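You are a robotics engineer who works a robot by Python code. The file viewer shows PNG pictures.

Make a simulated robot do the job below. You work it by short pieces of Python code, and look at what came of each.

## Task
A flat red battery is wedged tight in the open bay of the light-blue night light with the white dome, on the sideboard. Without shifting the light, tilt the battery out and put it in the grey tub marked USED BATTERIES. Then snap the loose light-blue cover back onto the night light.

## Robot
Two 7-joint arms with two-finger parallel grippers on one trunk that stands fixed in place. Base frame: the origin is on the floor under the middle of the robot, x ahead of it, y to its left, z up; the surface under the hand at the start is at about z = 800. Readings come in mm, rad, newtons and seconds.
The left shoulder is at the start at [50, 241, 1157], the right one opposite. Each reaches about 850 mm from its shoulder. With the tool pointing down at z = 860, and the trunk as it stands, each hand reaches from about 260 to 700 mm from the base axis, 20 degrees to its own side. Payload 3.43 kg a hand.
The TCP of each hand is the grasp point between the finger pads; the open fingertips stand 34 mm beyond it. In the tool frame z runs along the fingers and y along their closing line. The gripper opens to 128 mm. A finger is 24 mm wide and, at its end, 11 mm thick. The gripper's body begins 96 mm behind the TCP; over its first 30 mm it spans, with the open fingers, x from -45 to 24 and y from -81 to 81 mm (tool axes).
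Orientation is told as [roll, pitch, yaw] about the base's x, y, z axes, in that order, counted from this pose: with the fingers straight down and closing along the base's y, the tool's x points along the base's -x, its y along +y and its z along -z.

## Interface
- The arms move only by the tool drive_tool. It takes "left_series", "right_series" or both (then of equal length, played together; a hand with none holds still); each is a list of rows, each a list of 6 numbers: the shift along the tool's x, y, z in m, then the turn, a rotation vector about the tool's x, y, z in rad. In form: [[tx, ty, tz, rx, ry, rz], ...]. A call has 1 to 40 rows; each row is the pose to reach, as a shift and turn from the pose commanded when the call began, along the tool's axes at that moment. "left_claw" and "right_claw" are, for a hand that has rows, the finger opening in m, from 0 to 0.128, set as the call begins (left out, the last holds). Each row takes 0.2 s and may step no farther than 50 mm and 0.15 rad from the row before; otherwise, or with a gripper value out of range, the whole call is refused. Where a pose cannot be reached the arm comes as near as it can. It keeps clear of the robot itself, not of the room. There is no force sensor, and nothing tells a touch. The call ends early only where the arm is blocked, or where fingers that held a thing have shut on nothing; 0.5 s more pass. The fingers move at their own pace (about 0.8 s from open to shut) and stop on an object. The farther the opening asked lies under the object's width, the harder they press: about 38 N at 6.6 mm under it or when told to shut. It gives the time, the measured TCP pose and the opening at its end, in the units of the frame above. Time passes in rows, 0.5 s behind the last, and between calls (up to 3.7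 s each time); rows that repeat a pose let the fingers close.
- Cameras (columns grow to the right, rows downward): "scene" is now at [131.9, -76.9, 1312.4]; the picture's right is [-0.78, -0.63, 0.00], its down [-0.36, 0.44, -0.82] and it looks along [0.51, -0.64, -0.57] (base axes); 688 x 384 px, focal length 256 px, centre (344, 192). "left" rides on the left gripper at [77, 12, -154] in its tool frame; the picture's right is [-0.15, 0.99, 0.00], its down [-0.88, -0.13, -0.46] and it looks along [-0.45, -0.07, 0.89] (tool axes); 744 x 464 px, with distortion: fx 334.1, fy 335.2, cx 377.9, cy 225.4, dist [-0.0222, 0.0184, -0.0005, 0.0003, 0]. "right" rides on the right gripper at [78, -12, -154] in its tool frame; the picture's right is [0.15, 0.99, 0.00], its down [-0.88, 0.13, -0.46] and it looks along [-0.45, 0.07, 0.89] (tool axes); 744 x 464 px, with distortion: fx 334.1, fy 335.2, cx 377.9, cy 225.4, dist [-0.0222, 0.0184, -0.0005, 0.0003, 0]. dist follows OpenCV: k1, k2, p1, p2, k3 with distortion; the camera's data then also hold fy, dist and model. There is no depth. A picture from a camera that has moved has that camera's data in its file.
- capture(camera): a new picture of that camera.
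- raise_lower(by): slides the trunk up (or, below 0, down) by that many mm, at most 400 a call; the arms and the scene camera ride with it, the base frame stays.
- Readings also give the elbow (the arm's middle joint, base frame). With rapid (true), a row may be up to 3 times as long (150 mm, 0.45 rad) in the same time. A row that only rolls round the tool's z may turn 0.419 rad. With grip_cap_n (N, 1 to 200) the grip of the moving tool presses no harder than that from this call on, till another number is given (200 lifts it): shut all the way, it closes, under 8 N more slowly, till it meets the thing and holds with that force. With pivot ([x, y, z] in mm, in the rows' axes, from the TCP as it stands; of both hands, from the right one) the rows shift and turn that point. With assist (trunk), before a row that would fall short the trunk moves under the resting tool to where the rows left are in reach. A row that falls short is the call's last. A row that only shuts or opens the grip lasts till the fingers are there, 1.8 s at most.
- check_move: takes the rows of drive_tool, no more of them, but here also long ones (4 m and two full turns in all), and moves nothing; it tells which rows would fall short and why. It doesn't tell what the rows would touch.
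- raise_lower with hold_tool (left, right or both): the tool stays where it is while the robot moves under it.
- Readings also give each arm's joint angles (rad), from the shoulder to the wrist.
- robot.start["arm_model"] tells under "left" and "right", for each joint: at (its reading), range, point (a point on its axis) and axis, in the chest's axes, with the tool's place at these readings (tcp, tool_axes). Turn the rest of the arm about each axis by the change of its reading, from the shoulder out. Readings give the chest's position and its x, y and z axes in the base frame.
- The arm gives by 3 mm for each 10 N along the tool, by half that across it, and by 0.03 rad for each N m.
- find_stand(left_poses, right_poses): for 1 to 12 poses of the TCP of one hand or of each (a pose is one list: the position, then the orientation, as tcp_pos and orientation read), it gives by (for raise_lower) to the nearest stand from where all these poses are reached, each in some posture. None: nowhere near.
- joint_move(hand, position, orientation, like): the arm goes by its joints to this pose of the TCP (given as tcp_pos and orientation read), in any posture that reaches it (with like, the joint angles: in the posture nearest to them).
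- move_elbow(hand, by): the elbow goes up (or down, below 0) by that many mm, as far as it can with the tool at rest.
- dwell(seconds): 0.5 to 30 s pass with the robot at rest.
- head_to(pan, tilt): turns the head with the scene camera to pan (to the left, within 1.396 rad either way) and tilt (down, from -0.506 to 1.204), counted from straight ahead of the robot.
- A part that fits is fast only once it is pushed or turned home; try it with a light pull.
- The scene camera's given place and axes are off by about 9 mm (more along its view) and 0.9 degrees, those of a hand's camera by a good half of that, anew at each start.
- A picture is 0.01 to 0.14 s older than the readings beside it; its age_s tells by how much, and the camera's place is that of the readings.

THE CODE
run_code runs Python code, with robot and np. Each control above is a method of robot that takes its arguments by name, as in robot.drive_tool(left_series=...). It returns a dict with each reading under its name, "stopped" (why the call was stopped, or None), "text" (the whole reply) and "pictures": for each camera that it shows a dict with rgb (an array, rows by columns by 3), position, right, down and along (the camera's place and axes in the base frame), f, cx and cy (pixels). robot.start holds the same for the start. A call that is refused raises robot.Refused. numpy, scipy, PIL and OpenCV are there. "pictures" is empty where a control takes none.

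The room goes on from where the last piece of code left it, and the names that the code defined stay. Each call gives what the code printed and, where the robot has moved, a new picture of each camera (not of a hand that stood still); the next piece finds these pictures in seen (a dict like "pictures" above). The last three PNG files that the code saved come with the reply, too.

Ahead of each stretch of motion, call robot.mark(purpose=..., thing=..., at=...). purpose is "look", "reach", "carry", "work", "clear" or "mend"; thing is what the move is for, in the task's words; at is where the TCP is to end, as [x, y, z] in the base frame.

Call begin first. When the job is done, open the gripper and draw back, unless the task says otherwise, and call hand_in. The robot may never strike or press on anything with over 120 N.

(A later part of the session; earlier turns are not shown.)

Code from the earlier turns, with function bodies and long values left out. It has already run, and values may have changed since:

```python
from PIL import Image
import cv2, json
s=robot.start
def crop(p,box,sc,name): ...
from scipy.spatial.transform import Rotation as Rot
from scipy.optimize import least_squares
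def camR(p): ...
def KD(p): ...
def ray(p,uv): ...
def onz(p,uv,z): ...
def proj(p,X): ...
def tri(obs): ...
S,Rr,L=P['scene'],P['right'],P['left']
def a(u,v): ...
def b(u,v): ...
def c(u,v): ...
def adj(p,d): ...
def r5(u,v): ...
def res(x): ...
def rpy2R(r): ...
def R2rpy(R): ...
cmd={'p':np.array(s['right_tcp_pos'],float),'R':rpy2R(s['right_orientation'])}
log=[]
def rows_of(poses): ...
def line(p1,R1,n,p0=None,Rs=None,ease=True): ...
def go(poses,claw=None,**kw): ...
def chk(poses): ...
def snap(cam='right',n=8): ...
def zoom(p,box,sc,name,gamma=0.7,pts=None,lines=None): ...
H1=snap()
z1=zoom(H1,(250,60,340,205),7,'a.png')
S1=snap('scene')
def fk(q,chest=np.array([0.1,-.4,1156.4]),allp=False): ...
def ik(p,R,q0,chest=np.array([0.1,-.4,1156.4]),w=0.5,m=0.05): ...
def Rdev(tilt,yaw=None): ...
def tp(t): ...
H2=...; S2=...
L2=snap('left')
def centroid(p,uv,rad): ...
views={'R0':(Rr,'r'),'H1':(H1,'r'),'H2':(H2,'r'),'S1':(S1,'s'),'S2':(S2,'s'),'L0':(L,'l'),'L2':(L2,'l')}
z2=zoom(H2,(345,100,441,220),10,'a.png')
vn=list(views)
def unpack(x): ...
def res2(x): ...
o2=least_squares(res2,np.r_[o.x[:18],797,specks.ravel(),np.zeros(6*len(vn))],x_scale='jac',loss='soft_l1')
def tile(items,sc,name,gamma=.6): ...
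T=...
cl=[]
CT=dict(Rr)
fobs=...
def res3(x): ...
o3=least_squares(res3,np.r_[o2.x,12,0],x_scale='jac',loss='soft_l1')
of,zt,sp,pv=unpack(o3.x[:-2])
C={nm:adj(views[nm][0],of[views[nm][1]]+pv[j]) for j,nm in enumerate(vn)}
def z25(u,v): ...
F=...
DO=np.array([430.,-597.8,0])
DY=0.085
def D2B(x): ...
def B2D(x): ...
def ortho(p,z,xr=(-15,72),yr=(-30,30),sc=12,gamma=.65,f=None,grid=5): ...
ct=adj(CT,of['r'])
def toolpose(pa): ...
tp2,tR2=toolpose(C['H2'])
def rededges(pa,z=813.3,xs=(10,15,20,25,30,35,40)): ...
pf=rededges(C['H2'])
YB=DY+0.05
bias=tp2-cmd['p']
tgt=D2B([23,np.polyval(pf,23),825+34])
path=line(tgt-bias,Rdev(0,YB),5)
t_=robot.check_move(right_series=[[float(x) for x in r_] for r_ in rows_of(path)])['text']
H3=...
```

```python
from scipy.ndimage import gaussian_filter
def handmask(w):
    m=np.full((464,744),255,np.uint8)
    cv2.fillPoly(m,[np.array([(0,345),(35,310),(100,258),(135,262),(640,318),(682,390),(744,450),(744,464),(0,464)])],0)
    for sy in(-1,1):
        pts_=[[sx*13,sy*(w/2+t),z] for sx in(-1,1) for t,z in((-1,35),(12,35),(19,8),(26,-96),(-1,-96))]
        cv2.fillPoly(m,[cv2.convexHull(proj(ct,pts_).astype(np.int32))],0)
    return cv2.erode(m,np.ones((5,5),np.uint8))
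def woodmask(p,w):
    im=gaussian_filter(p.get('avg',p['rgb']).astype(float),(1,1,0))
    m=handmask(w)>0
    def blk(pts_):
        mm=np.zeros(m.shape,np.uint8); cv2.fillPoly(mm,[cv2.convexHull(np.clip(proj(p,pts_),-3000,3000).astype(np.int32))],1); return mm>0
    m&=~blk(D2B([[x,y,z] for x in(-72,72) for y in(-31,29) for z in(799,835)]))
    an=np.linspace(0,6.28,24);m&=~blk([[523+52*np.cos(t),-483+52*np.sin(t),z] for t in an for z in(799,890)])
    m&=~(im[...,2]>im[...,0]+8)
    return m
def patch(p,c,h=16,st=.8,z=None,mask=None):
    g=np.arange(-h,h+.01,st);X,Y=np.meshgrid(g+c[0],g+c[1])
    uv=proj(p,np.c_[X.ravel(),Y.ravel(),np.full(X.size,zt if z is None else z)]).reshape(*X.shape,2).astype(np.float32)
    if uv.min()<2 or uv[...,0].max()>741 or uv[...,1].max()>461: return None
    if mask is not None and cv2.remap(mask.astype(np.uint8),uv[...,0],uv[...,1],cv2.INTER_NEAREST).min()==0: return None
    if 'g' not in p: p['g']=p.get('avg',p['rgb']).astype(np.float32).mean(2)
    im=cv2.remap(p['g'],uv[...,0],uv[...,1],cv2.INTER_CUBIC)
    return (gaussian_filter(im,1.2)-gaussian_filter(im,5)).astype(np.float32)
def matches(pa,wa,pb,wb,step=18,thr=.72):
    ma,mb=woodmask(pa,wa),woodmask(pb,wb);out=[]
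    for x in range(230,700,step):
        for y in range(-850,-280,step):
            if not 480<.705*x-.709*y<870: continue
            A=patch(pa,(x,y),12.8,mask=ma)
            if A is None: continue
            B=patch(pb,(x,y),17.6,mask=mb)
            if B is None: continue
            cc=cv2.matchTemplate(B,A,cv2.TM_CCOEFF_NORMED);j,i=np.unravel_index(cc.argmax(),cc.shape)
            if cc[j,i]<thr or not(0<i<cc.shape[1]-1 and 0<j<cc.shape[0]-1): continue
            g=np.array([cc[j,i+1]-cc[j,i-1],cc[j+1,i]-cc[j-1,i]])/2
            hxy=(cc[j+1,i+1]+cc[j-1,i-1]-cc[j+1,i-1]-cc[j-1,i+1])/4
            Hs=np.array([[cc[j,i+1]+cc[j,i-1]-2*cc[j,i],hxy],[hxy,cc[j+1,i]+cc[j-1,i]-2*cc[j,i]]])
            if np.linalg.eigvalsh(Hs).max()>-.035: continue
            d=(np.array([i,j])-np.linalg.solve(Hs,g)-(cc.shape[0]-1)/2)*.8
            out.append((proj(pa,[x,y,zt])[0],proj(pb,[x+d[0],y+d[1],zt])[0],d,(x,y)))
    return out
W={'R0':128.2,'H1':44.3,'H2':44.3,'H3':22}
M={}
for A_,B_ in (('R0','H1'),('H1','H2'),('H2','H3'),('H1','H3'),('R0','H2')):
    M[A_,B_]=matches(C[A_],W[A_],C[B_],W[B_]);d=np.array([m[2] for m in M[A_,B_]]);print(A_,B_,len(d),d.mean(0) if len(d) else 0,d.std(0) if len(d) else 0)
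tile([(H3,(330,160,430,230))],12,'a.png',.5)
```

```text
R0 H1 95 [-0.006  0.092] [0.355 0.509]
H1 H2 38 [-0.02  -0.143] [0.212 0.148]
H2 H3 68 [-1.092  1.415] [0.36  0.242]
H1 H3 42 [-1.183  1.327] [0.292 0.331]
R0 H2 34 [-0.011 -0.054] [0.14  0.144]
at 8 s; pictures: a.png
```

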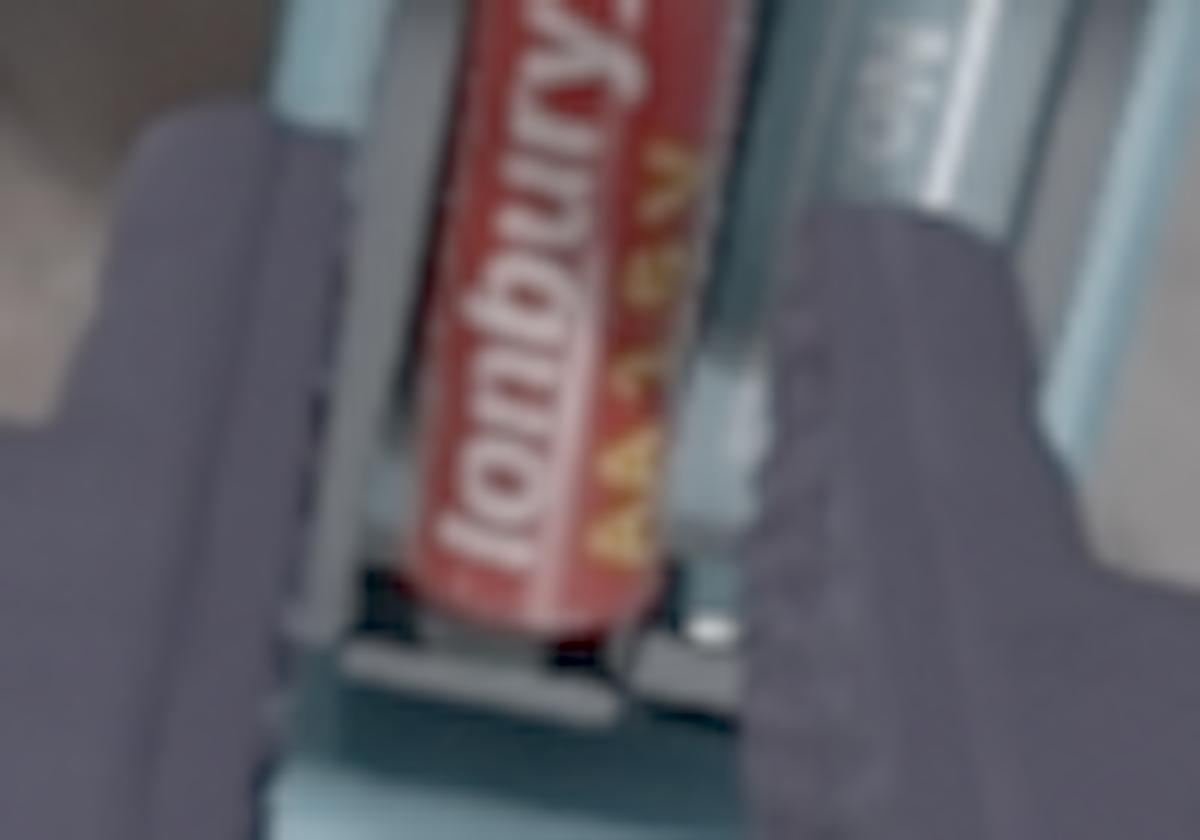

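```python
RAW={'R0':Rr,'H1':H1,'H2':H2,'H3':H3}
T['H3']=(np.array(log[2][2]['right_tcp_pos']),rpy2R(log[2][2]['right_orientation']),22.)
NOM=dict(CT);NOM['position']=np.array([78,-11.8,-154.3])
def compose(p,tp_,tR,ct_):
    q=dict(p);q['position']=tp_+tR@ct_['position'];q['right'],q['down'],q['along']=(tR@camR(ct_)).T;return q
def prior(k):
    R=camR(RAW[k])@camR(NOM).T;p=RAW[k]['position']-R@NOM['position']
    return (p+T[k][0])/2,Rot.from_matrix([R,T[k][1]]).mean().as_matrix()
def planepts(p,uv,z):
    K,D=KD(p);n=cv2.undistortPoints(np.array(uv,float)[:,None],K,D)[:,0]
    d=np.c_[n,np.ones(len(n))]@camR(p).T;return (p['position']+d*((z-p['position'][2])/d[:,2:]))[:,:2]
fobs+= [(1,-1,22.,(330+357/12-.5,160+138/12-.5)),(1,1,22.,(330+803/12-.5,160+200/12-.5))]
ks=list(RAW);PR={k:prior(k) for k in ks}
def un4(x):
    ct_=adj(NOM,x[:6]);tps={k:(PR[k][0]+x[9+6*i:12+6*i],Rot.from_rotvec(x[12+6*i:15+6*i]).as_matrix()@PR[k][1]) for i,k in enumerate(ks)}
    return ct_,x[6],tps,{k:compose(RAW[k],*tps[k],ct_) for k in ks}
def res4(x):
    ct_,z,tps,cs=un4(x);hw,g=x[7:9];r_=[]
    for (A_,B_),m in M.items(): r_.append((planepts(cs[A_],[e[0] for e in m],z)-planepts(cs[B_],[e[1] for e in m],z)).ravel()/.3)
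    r_.append(x[:6]/[4,4,4,.005,.005,.005]);r_.append((x[9:].reshape(-1,6)/[.5,.5,.5,.0015,.0015,.0015]).ravel())
    for sx,sy,w,uv in fobs: r_.append((proj(ct_,[sx*hw,sy*(w/2+g),34])[0]-uv)/np.array([.4,.5 if sx>0 else 1.5]))
    r_.append([(hw-12)/.4,g/.5]);return np.concatenate(r_)
o4=least_squares(res4,np.r_[of['r'],zt,12,0,np.zeros(6*len(ks))],x_scale='jac',loss='soft_l1')
ct,zt,TP,cs=un4(o4.x);C.update(cs);print(o4.cost,o4.x[:9],o4.x[9:].reshape(-1,6),o4.fun[-20:],np.sqrt(np.diag(np.linalg.inv(o4.jac.T@o4.jac)))[:9],sep='\n')
for k in ks: print(k,TP[k][0],R2rpy(TP[k][1]))
for k,(u1,u2) in F.items(): X,e=tri([(C['H1'],z1(*u1)),(C['H2'],u2)]);print(k,B2D(X),e)
print('tip',B2D(TP['H3'][0]+34*TP['H3'][1][:,2]),'cmd',cmd['p'])
print(rededges(C['H3']))
Image.fromarray(np.vstack([ortho(C['H1'],811.5,yr=(-25,25)),ortho(C['H2'],811.5,yr=(-25,25)),ortho(C['H3'],813.3,yr=(-10,25),gamma=.5)])).save('a.png')
```

```text
94.0833309936248
[  2.878   5.25   -8.329  -0.008  -0.005   0.002 800.71   11.055   0.553]
[[-0.087 -0.448 -0.01   0.     0.     0.   ]
 [-0.049  0.556 -0.362  0.    -0.    -0.   ]
 [-0.119  0.406  0.95   0.001  0.001  0.001]
 [ 0.29  -0.499 -0.145 -0.    -0.001 -0.001]]
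[ 0.06   1.235 -0.093  0.748 -0.772  0.503 -0.693 -0.453 -0.042  0.48   0.517 -0.638 -0.37   1.505  0.854 -0.757  0.343 -0.869 -2.364  1.106]
[0.321 0.428 0.746 0.001 0.002 0.003 1.032 0.296 0.171]
R0 [ 365.462 -427.93  1123.303] [ 0.001 -0.     0.001]
H1 [ 408.551 -509.646 1008.126] [ 0.002 -0.004  0.044]
H2 [ 456.622 -584.923  892.267] [-0.005  0.001 -3.059]
H3 [ 452.522 -587.386  861.349] [ 0.001  0.003 -3.006]
plus [ 50.06    7.721 821.443] [array([-0.6, -0.2]), array([-0.9, -0.4])]
switch [-15.158   6.371 828.868] [array([-0.2, -0.1]), array([-0.3, -0.1])]
wallL_near [ -2.409  18.733 813.078] [array([-0.7, -0.2]), array([-0.9, -0.4])]
wallR_near [ -2.215 -17.485 812.254] [array([-0.2, -0. ]), array([-0.2, -0.1])]
floor+ [ 18.069  -8.892 807.778] [array([0., 0.]), array([0., 0.])]
cornerL [-63.481  26.71  820.633] [array([0., 0.]), array([0., 0.])]
cornerR [-63.418 -24.612 821.239] [array([-0.7, -0.2]), array([-0.7, -0.3])]
blockfarL [ -6.667  26.148 819.799] [array([0.1, 0. ]), array([0.1, 0. ])]
tip [ 23.414   8.425 827.349] cmd [ 453.098 -587.186  859.858]
[[10.  15.  20.  25.  30.  35.  40. ]
 [13.5 13.9 14.6 14.8 14.8 15.2 15.6]
 [-0.1  0.4  1.5  1.6  1.8  1.8  2.3]]
[0.069 6.246]
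at 8 s; pictures: a.png
```

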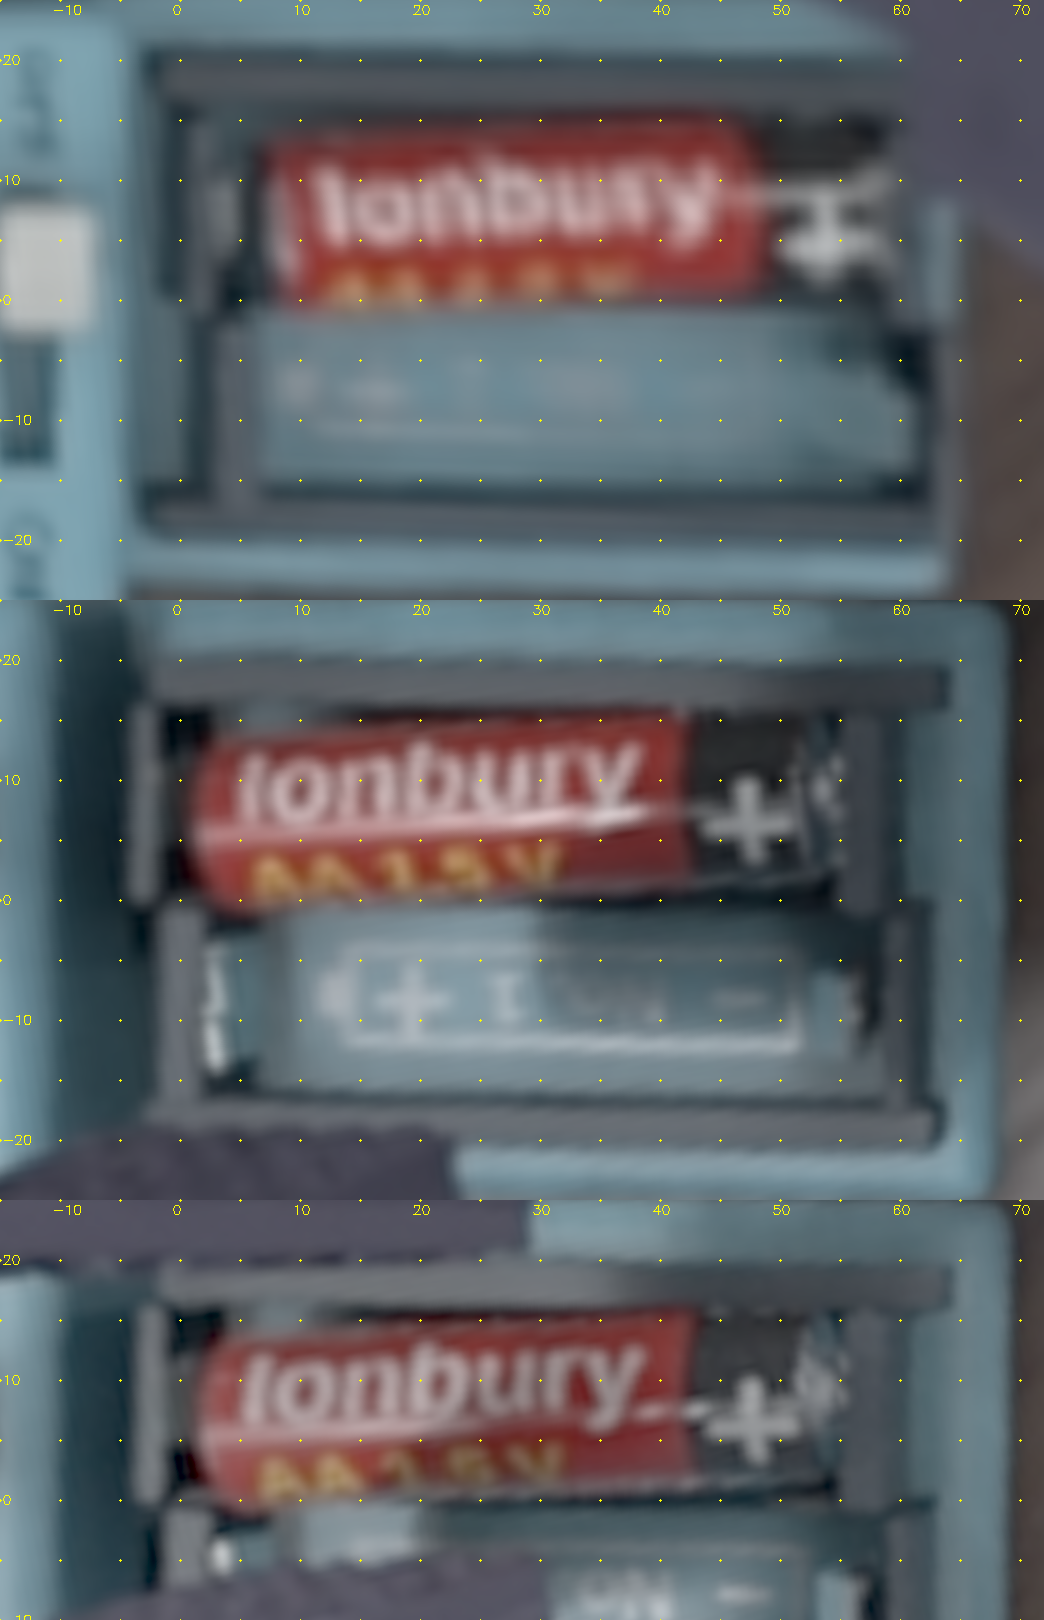

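```python
def locate(k,r,refs=('H2','H3','H1'),n=8):
    RAW[k]=snap(n=n);T[k]=(np.array(r['right_tcp_pos']),rpy2R(r['right_orientation']),r['right_width']);W[k]=r['right_width']
    p0,R0_=prior(k);x=np.zeros(6)
    pose=lambda x:(p0+x[:3],Rot.from_rotvec(x[3:]).as_matrix()@R0_)
    for it in range(2):
        ck=compose(RAW[k],*pose(x),ct);m=[]
        for A_ in refs: m+=matches(C[A_],W[A_],ck,W[k])
        if len(m)<6: break
        X=np.array([e[3] for e in m]);uv=[e[1] for e in m]
        o_=least_squares(lambda x:np.r_[(planepts(compose(RAW[k],*pose(x),ct),uv,zt)-X).ravel()/.3,x/[.5,.5,.5,.0015,.0015,.0015]],x,x_scale='jac',loss='soft_l1');x=o_.x
    TP[k]=pose(x);C[k]=compose(RAW[k],*TP[k],ct)
    print(k,'n',len(m),'corr',x,'tcp',TP[k][0],R2rpy(TP[k][1]),'tcp-cmd',TP[k][0]-cmd['p'],'rot-cmd',Rot.from_matrix(TP[k][1]@cmd['R'].T).as_rotvec(),'tip(dev)',B2D(TP[k][0]+34*TP[k][1][:,2]))
def ok(path):
    t_=robot.check_move(right_series=[[float(x) for x in r_] for r_ in rows_of(path)])['text']
    if 'every row' not in t_: print(t_)
    return 'every row' in t_
RD=Rot.from_euler('z',DY).as_matrix()
YB=0.140
path=line(cmd['p']+RD@[-.4,-.85,-14.7],Rdev(0,YB),4)
if ok(path):
    r=go(path); locate('H4',r)
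    Image.fromarray(ortho(C['H4'],814.7,gamma=.5)).save('a.png')
```

```text
stopped None t 9.4 cmd [ 452.772 -588.066  845.158] [ 0.     0.    -3.002] meas [452.1, -587.0, 847.0] [0.001, 0.001, -3.008] w 22.0 q [-0.922, 1.963, 0.639, 1.168, -1.225, 1.377, -0.291] chest [0.0, 0.5, 1066.2]
H4 n 156 corr [ 0.376 -0.582  0.447  0.    -0.     0.001] tcp [ 452.355 -587.747  846.746] [ 0.001  0.003 -3.006] tcp-cmd [-0.417  0.32   1.588] rot-cmd [-0.    -0.003 -0.005] tip(dev) [ 23.223   8.102 812.746]
at 9 s; pictures: scene, right, a.png
```

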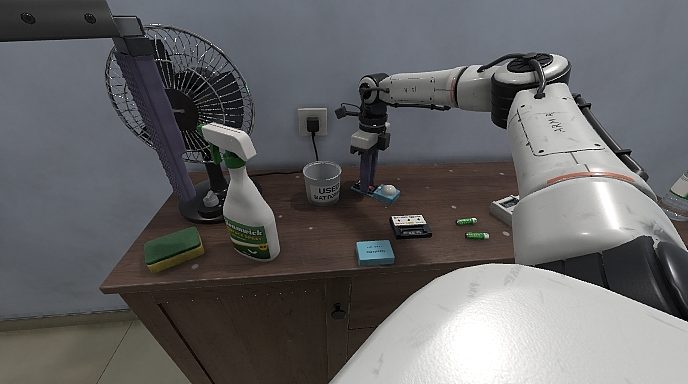

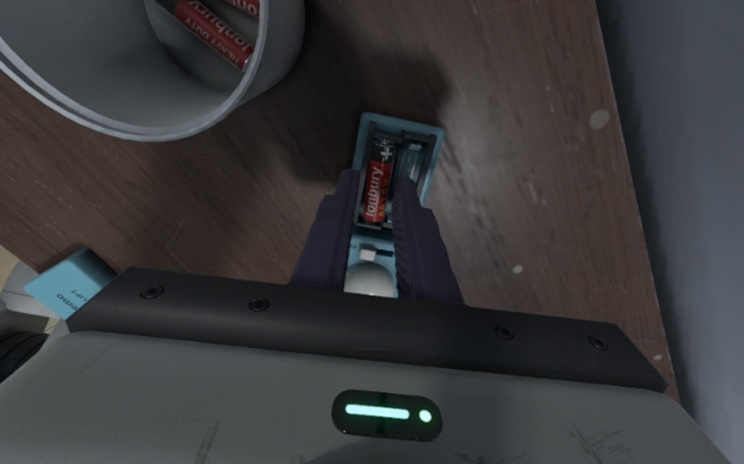

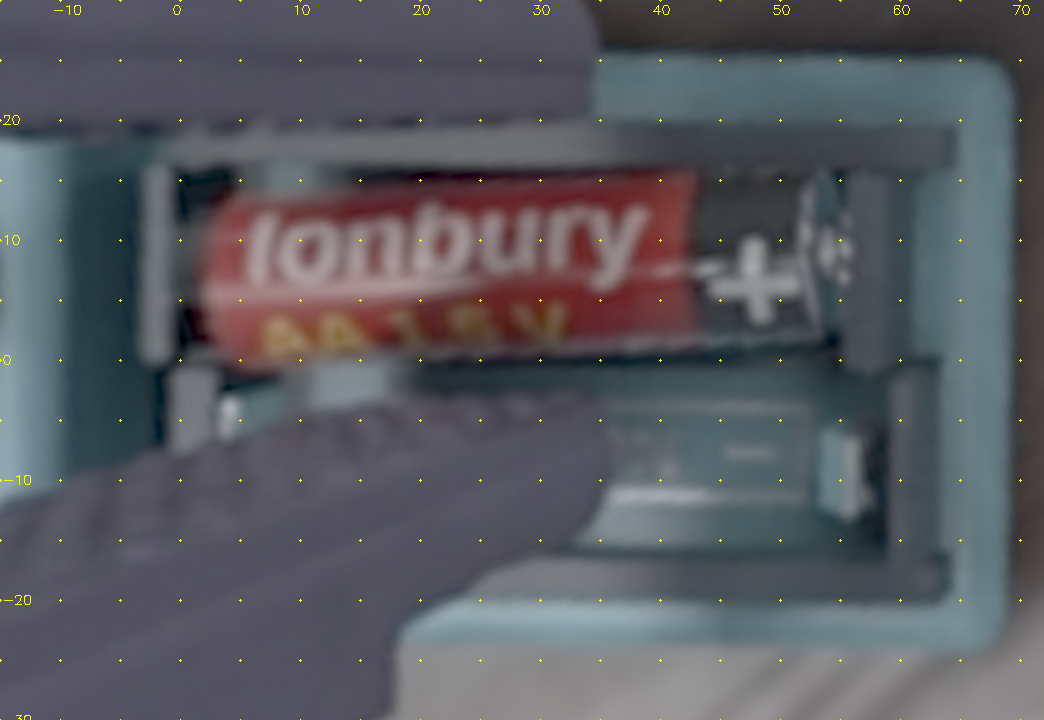

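```python
pg=cmd['p']+RD@[0,-.5,0];Rg=cmd['R'].copy()
r=go([(pg+[0,0,1.6],Rg)])
r=go([(pg+[0,0,1.6],Rg)]*3+[(pg+[0,0,-.7],Rg)],claw=17.5)
locate('H5',r)
Image.fromarray(ortho(C['H5'],814.7,gamma=.5)).save('a.png')
```

```text
stopped None t 9.7 cmd [ 452.814 -588.565  846.758] [ 0.     0.    -3.002] meas [452.0, -587.0, 847.0] [0.0, 0.0, -3.006] w 22.0 q [-0.92, 1.963, 0.637, 1.168, -1.223, 1.377, -0.291] chest [0.1, 0.5, 1066.2]
stopped None t 11.3 cmd [ 452.814 -588.565  844.458] [ 0.     0.    -3.002] meas [452.8, -586.9, 844.6] [-0.001, 0.001, -2.999] w 17.0 q [-0.927, 1.969, 0.639, 1.161, -1.218, 1.375, -0.3] chest [-0.2, 0.7, 1066.3]
H5 n 156 corr [ 0.339  0.112  1.4    0.001 -0.001 -0.   ] tcp [ 452.921 -587.758  846.639] [ 0.     0.002 -3.   ] tcp-cmd [0.107 0.807 2.182] rot-cmd [ 0.    -0.002  0.002] tip(dev) [ 23.768   8.056 812.64 ]
at 11 s; pictures: scene, right, a.png
```

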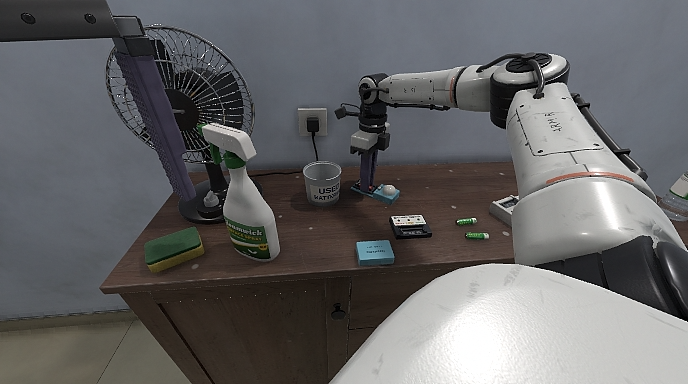

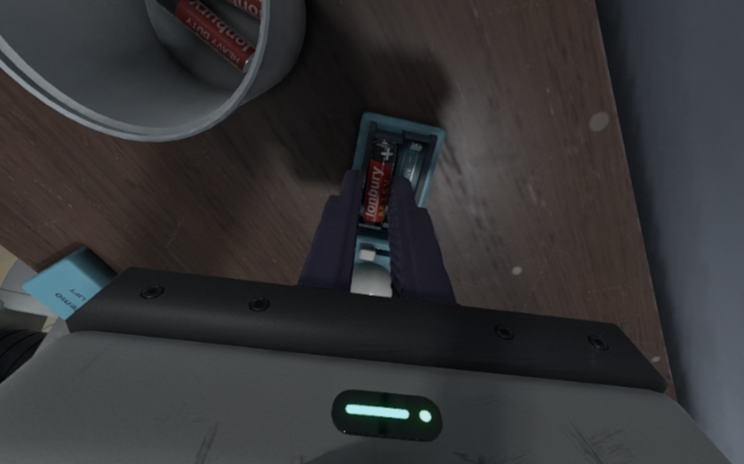

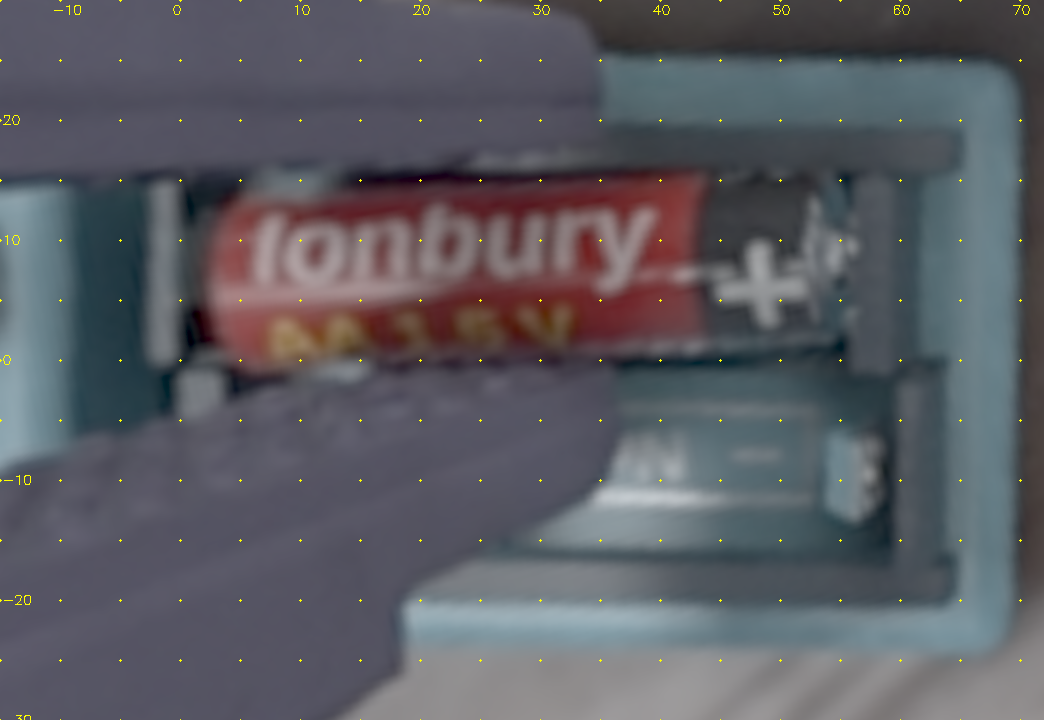

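```python
r=go([(cmd['p'].copy(),cmd['R'].copy())],claw=0)
pG,RG=cmd['p'].copy(),cmd['R'].copy()
pvt=np.array([-14,0,34.])
def tiltpose(th,press,fwd=0):
    R=Rdev(-th,YB); P_=pG+RG@pvt+np.array([0,0,-press])+RG[:,0]*fwd
    return (P_-R@pvt,R)
path=[tiltpose(0,1.2),tiltpose(.015,2),tiltpose(.04,2),tiltpose(.07,2),tiltpose(.10,2),tiltpose(.125,2)]
if 9<r['right_width']<15.5 and ok(path+[tiltpose(.25,2),tiltpose(.38,2)]):
    robot.mark(purpose='work',thing='flat red battery',at=[float(x) for x in tiltpose(.36,1)[0]])
    r=go(path); locate('H6',r)
    Image.fromarray(np.vstack([ortho(C['H5'],812.7,gamma=.5),ortho(C['H6'],812.7,gamma=.5)])).save('a.png')
    S3=snap('scene');tile([(S2,(346,165,406,210)),(S3,(346,165,406,210))],12,'b.png')
```

```text
stopped None t 12.1 cmd [ 452.814 -588.565  844.458] [ 0.     0.    -3.002] meas [454.0, -587.8, 847.4] [-0.001, 0.007, -2.999] w 12.7 q [-0.922, 1.965, 0.639, 1.164, -1.22, 1.375, -0.3] chest [-0.2, 0.8, 1066.2]
stopped None t 13.6 cmd [ 448.509 -589.171  843.938] [ 0.     0.125 -3.002] meas [450.5, -587.8, 846.6] [0.001, 0.127, -2.999] w 12.7 q [-0.812, 1.831, 0.632, 1.293, -1.309, 1.311, -0.271] chest [-0.1, 0.6, 1066.2]
H6 n 151 corr [ 0.248 -0.099  1.162 -0.    -0.001  0.002] tcp [ 449.678 -588.532  847.804] [ 0.001  0.128 -2.997] tcp-cmd [1.169 0.64  3.866] rot-cmd [-0.    -0.003  0.004] tip(dev) [ 24.741   7.801 814.084]
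at 14 s; pictures: scene, right, a.png, b.png
```

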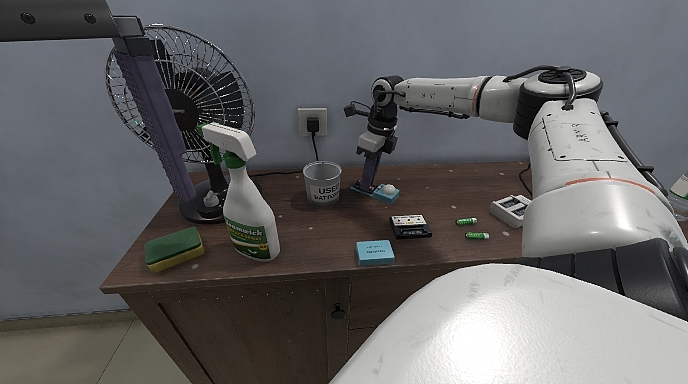

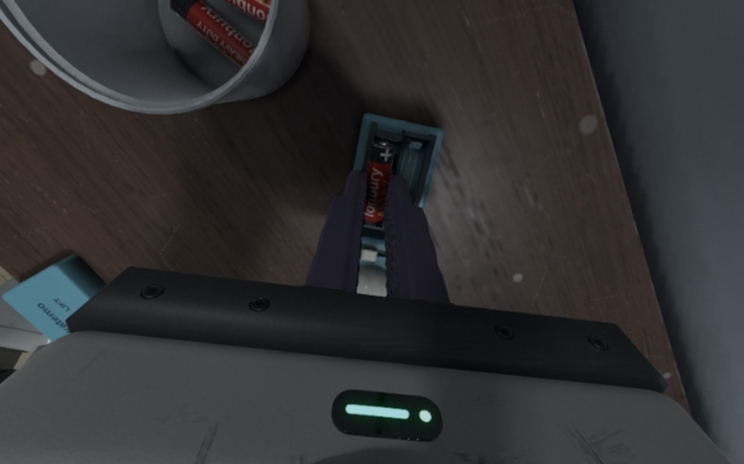

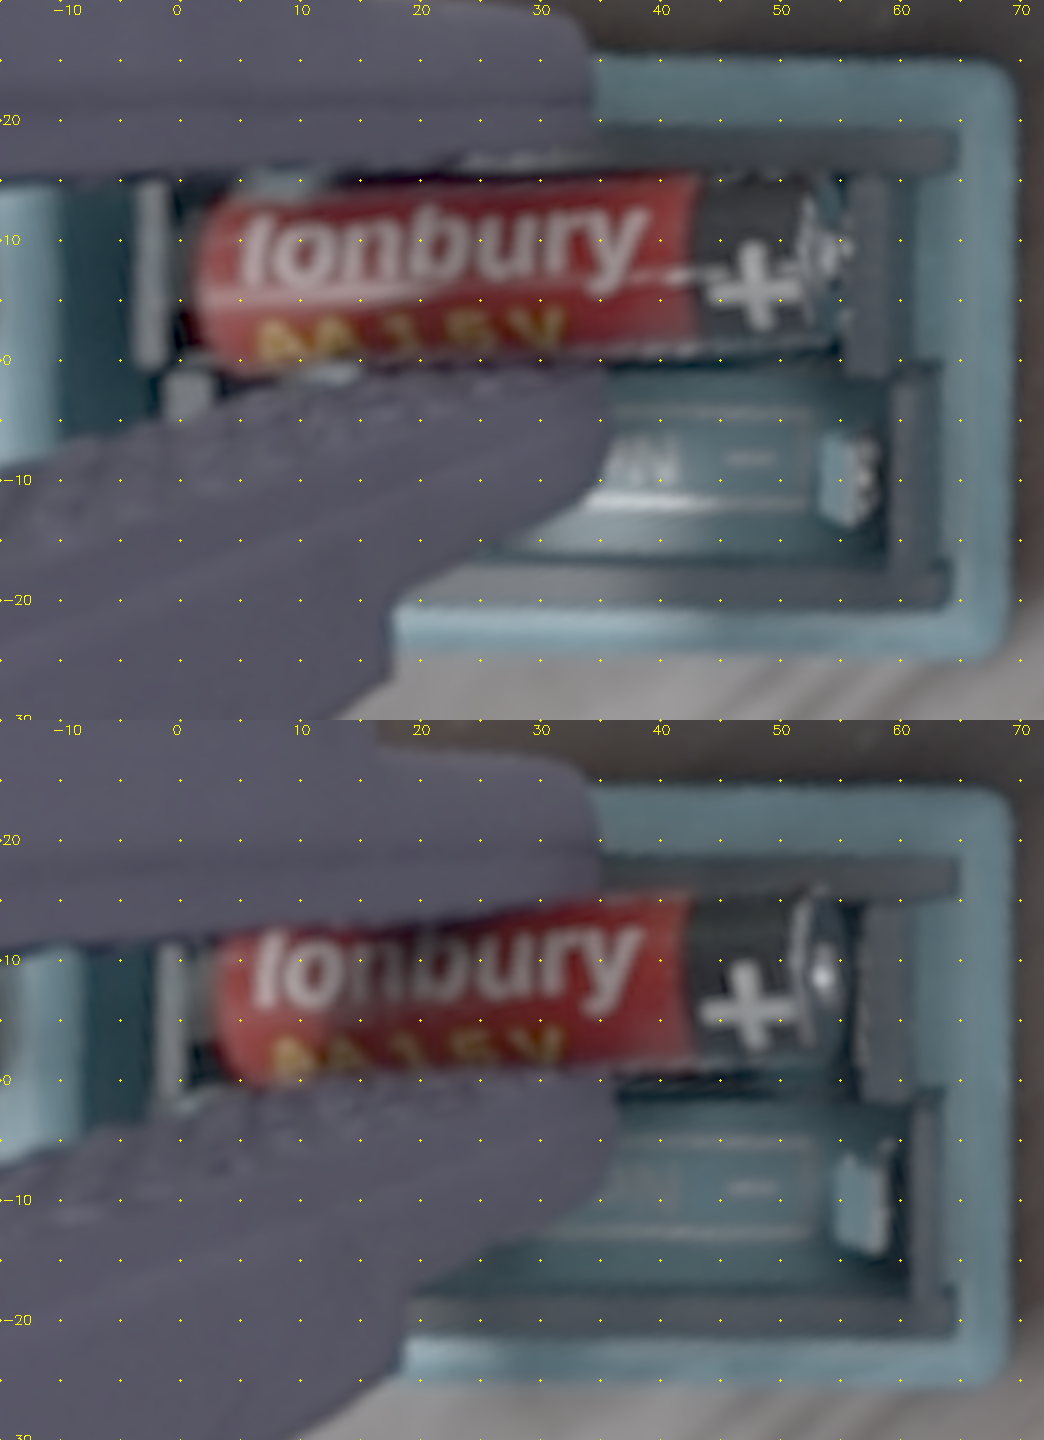

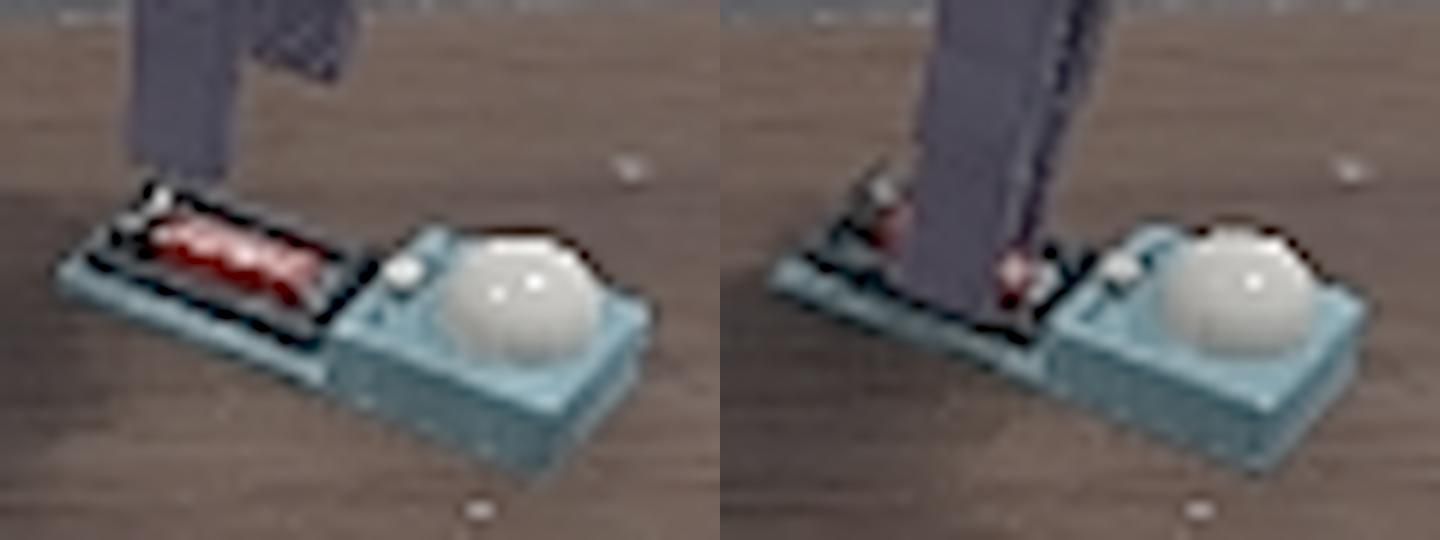

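```python
path=[tiltpose(.16,2),tiltpose(.21,2),tiltpose(.26,1.7),tiltpose(.31,1.2),tiltpose(.35,.3),tiltpose(.36,-1.5,.8),tiltpose(.36,-3.5,3),tiltpose(.36,-6,5),tiltpose(.36,-9,6.5)]
if ok(path):
    r=go(path); locate('H7',r)
    Image.fromarray(ortho(C['H7'],812.7,gamma=.5)).save('a.png')
    S3=snap('scene');tile([(S2,(346,165,406,210)),(S3,(346,165,406,210))],12,'b.png')
print('tub',tri([(adj(S1,of['s']),a(199,176)),(C['R0'],(270+357/7-.5,170+472/7-.5))]))
rim={'H2':[(62,5),(82,50),(125,103),(170,130),(210,137),(250,127),(283,90),(295,40)],'R0':[(270+u/7-.5,170+v/7-.5) for u,v in((103,450),(340,253),(610,490),(370,692),(160,610),(560,625))],'H1':[(333.5,263),(385,226),(350,293)]}
oo=least_squares(lambda x:np.concatenate([np.linalg.norm(planepts(C[k],v,x[2])-x[:2],axis=1)-x[3] for k,v in rim.items()]),[522,-482,886,47]);print(oo.x,oo.fun);tub=oo.x
```

```text
stopped None t 15.7 cmd [ 446.502 -589.454  856.21 ] [ 0.     0.36  -3.002] meas [445.2, -589.6, 856.1] [-0.004, 0.354, -3.006] w 12.7 q [-0.635, 1.566, 0.674, 1.475, -1.491, 1.265, -0.246] chest [0.1, 0.4, 1066.2]
H7 n 122 corr [ 1.591  0.443  0.513 -0.    -0.001  0.001] tcp [ 446.157 -588.99   856.575] [-0.002  0.355 -3.006] tcp-cmd [-0.345  0.465  0.365] rot-cmd [ 0.002  0.005 -0.003] tip(dev) [ 28.64    8.095 824.693]
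tub (array([ 525.569, -484.363,  885.175]), [array([0.1, 0. ]), array([0. , 0.1])])
[ 525.396 -483.43   889.181   49.329] [-0.57  -0.545  0.08   0.272  0.235  0.508 -0.143 -0.221  0.681 -0.07   0.009  0.251  2.694  1.191 -0.731 -0.465 -3.175]
at 16 s; pictures: scene, right, a.png, b.png
```

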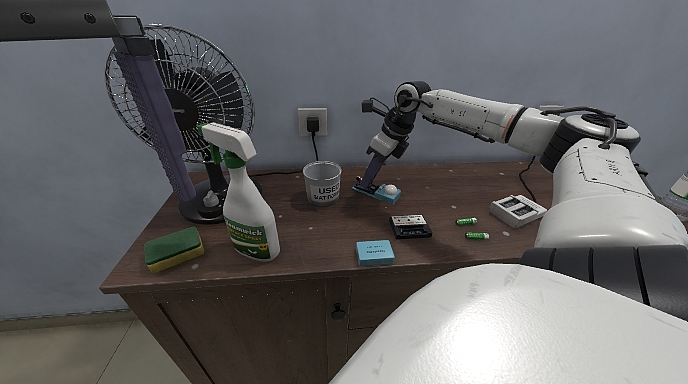

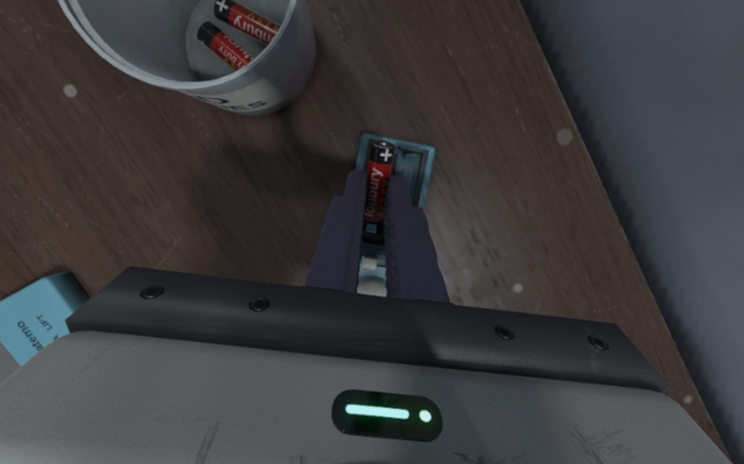

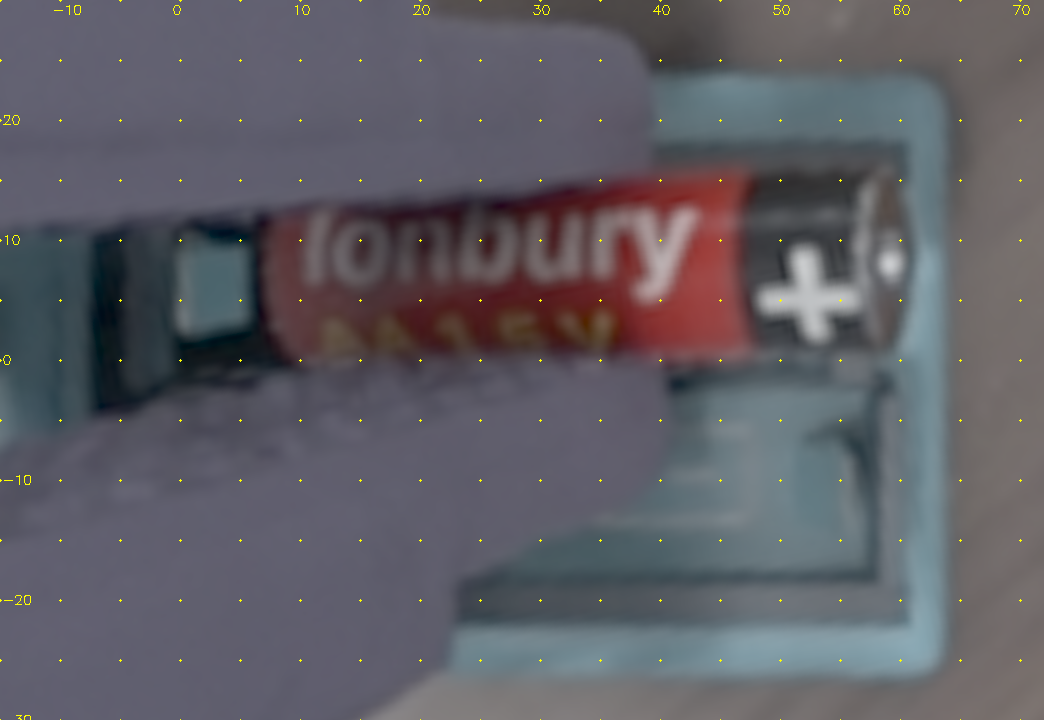

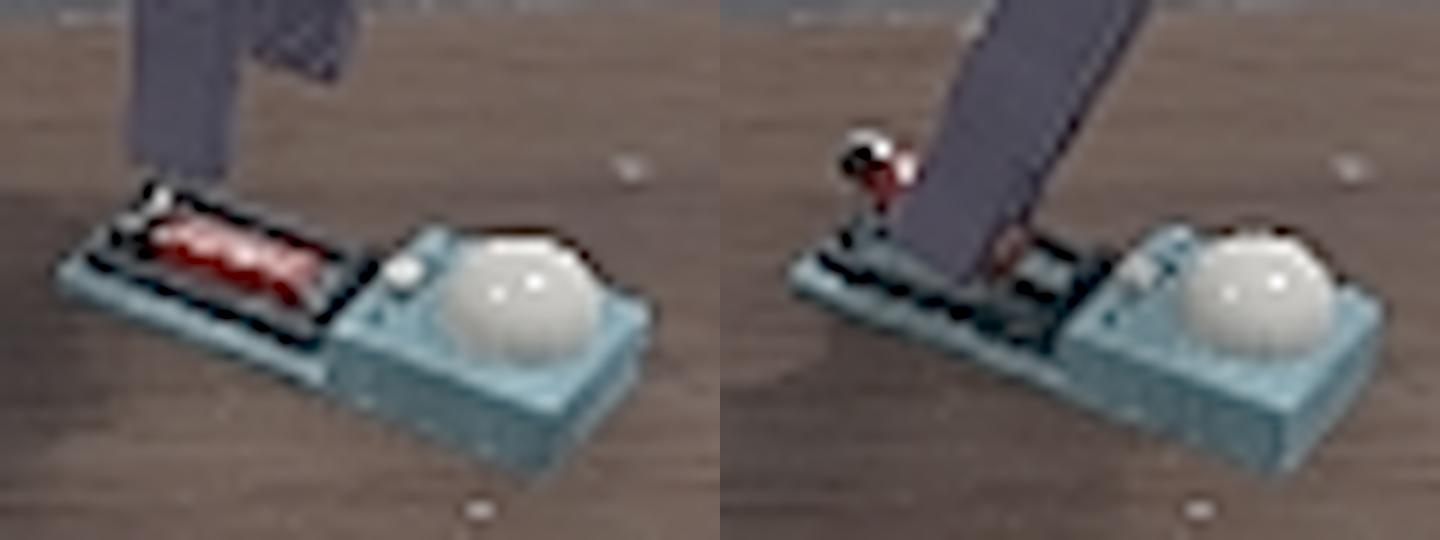

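```python
print('hub',tri([(C['S1'],(197,157)),(C['S2'],(186,119))]))
print('cage right',tri([(C['S1'],(262,152)),(C['S2'],(254,118))]))
zA=zoom(H1,(335,200,435,300),6,'a.png');zB=zoom(H2,(180,0,320,100),6,'b.png');zC=zoom(H7,(170,0,310,100),6,'c.png')
```

```text
hub (array([ 731.253, -282.049, 1022.743]), [array([ 0.9, -0.2]), array([-1. ,  0.1])])
cage right (array([ 670.721, -411.978, 1006.682]), [array([-0.8,  0.1]), array([ 0.9, -0.1])])
Traceback (most recent call last):
  File "code20", line 4, in <module>
    zA=zoom(H1,(335,200,435,300),6,'a.png');zB=zoom(H2,(180,0,320,100),6,'b.png');zC=zoom(H7,(170,0,310,100),6,'c.png')
                                                                                          ^^
NameError: name 'H7' is not defined
at 16 s; pictures: a.png, b.png
```

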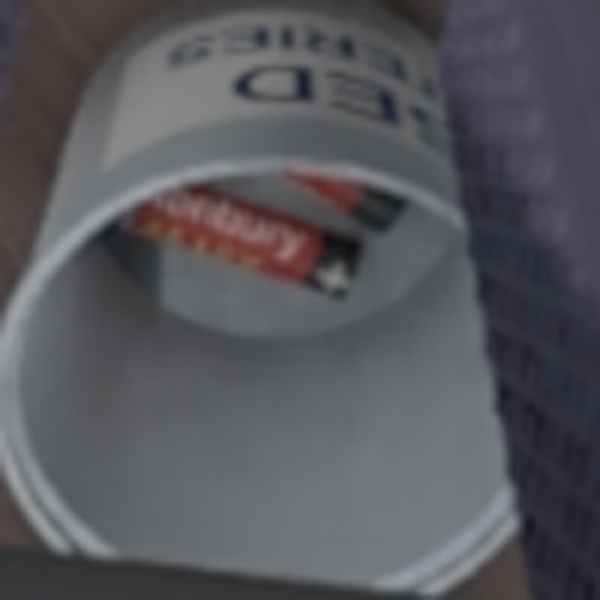

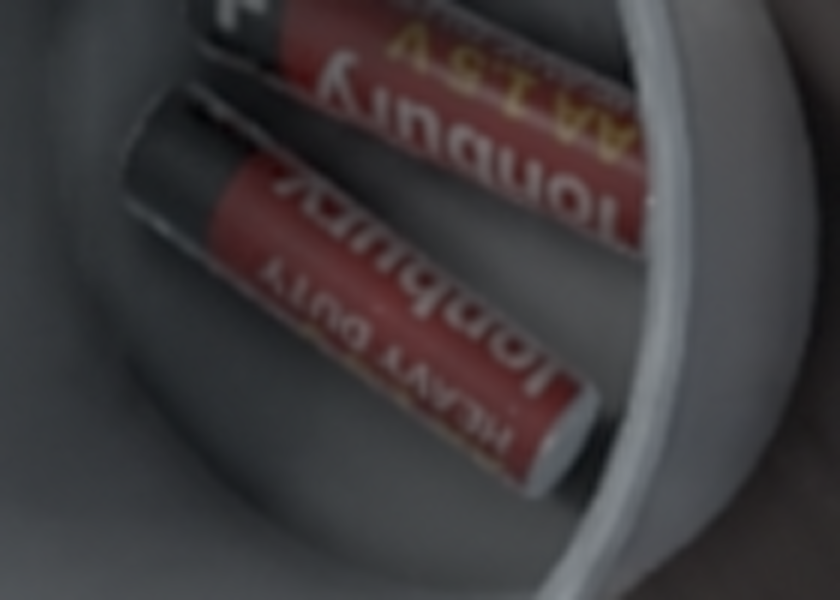

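```python
print('cell plus',tri([(C['H1'],zA(335,278)),(C['H2'],zB(230,0))]),tri([(C['H1'],zA(358,195)),(C['H2'],zB(228,185))]))
zA=zoom(S1,(115,70,285,260),5,'a.png');zB=zoom(S2,(95,15,400,235),4,'b.png');zC=zoom(L,(200,240,380,350),6,'c.png')
```

```text
cell plus (array([ 538.49 , -468.789,  819.476]), [array([-0.2, -0.2]), array([-0.6, -0.4])]) (array([ 521.771, -466.879,  814.153]), [array([0.1, 0.1]), array([0.3, 0.2])])
at 16 s; pictures: a.png, b.png, c.png
```

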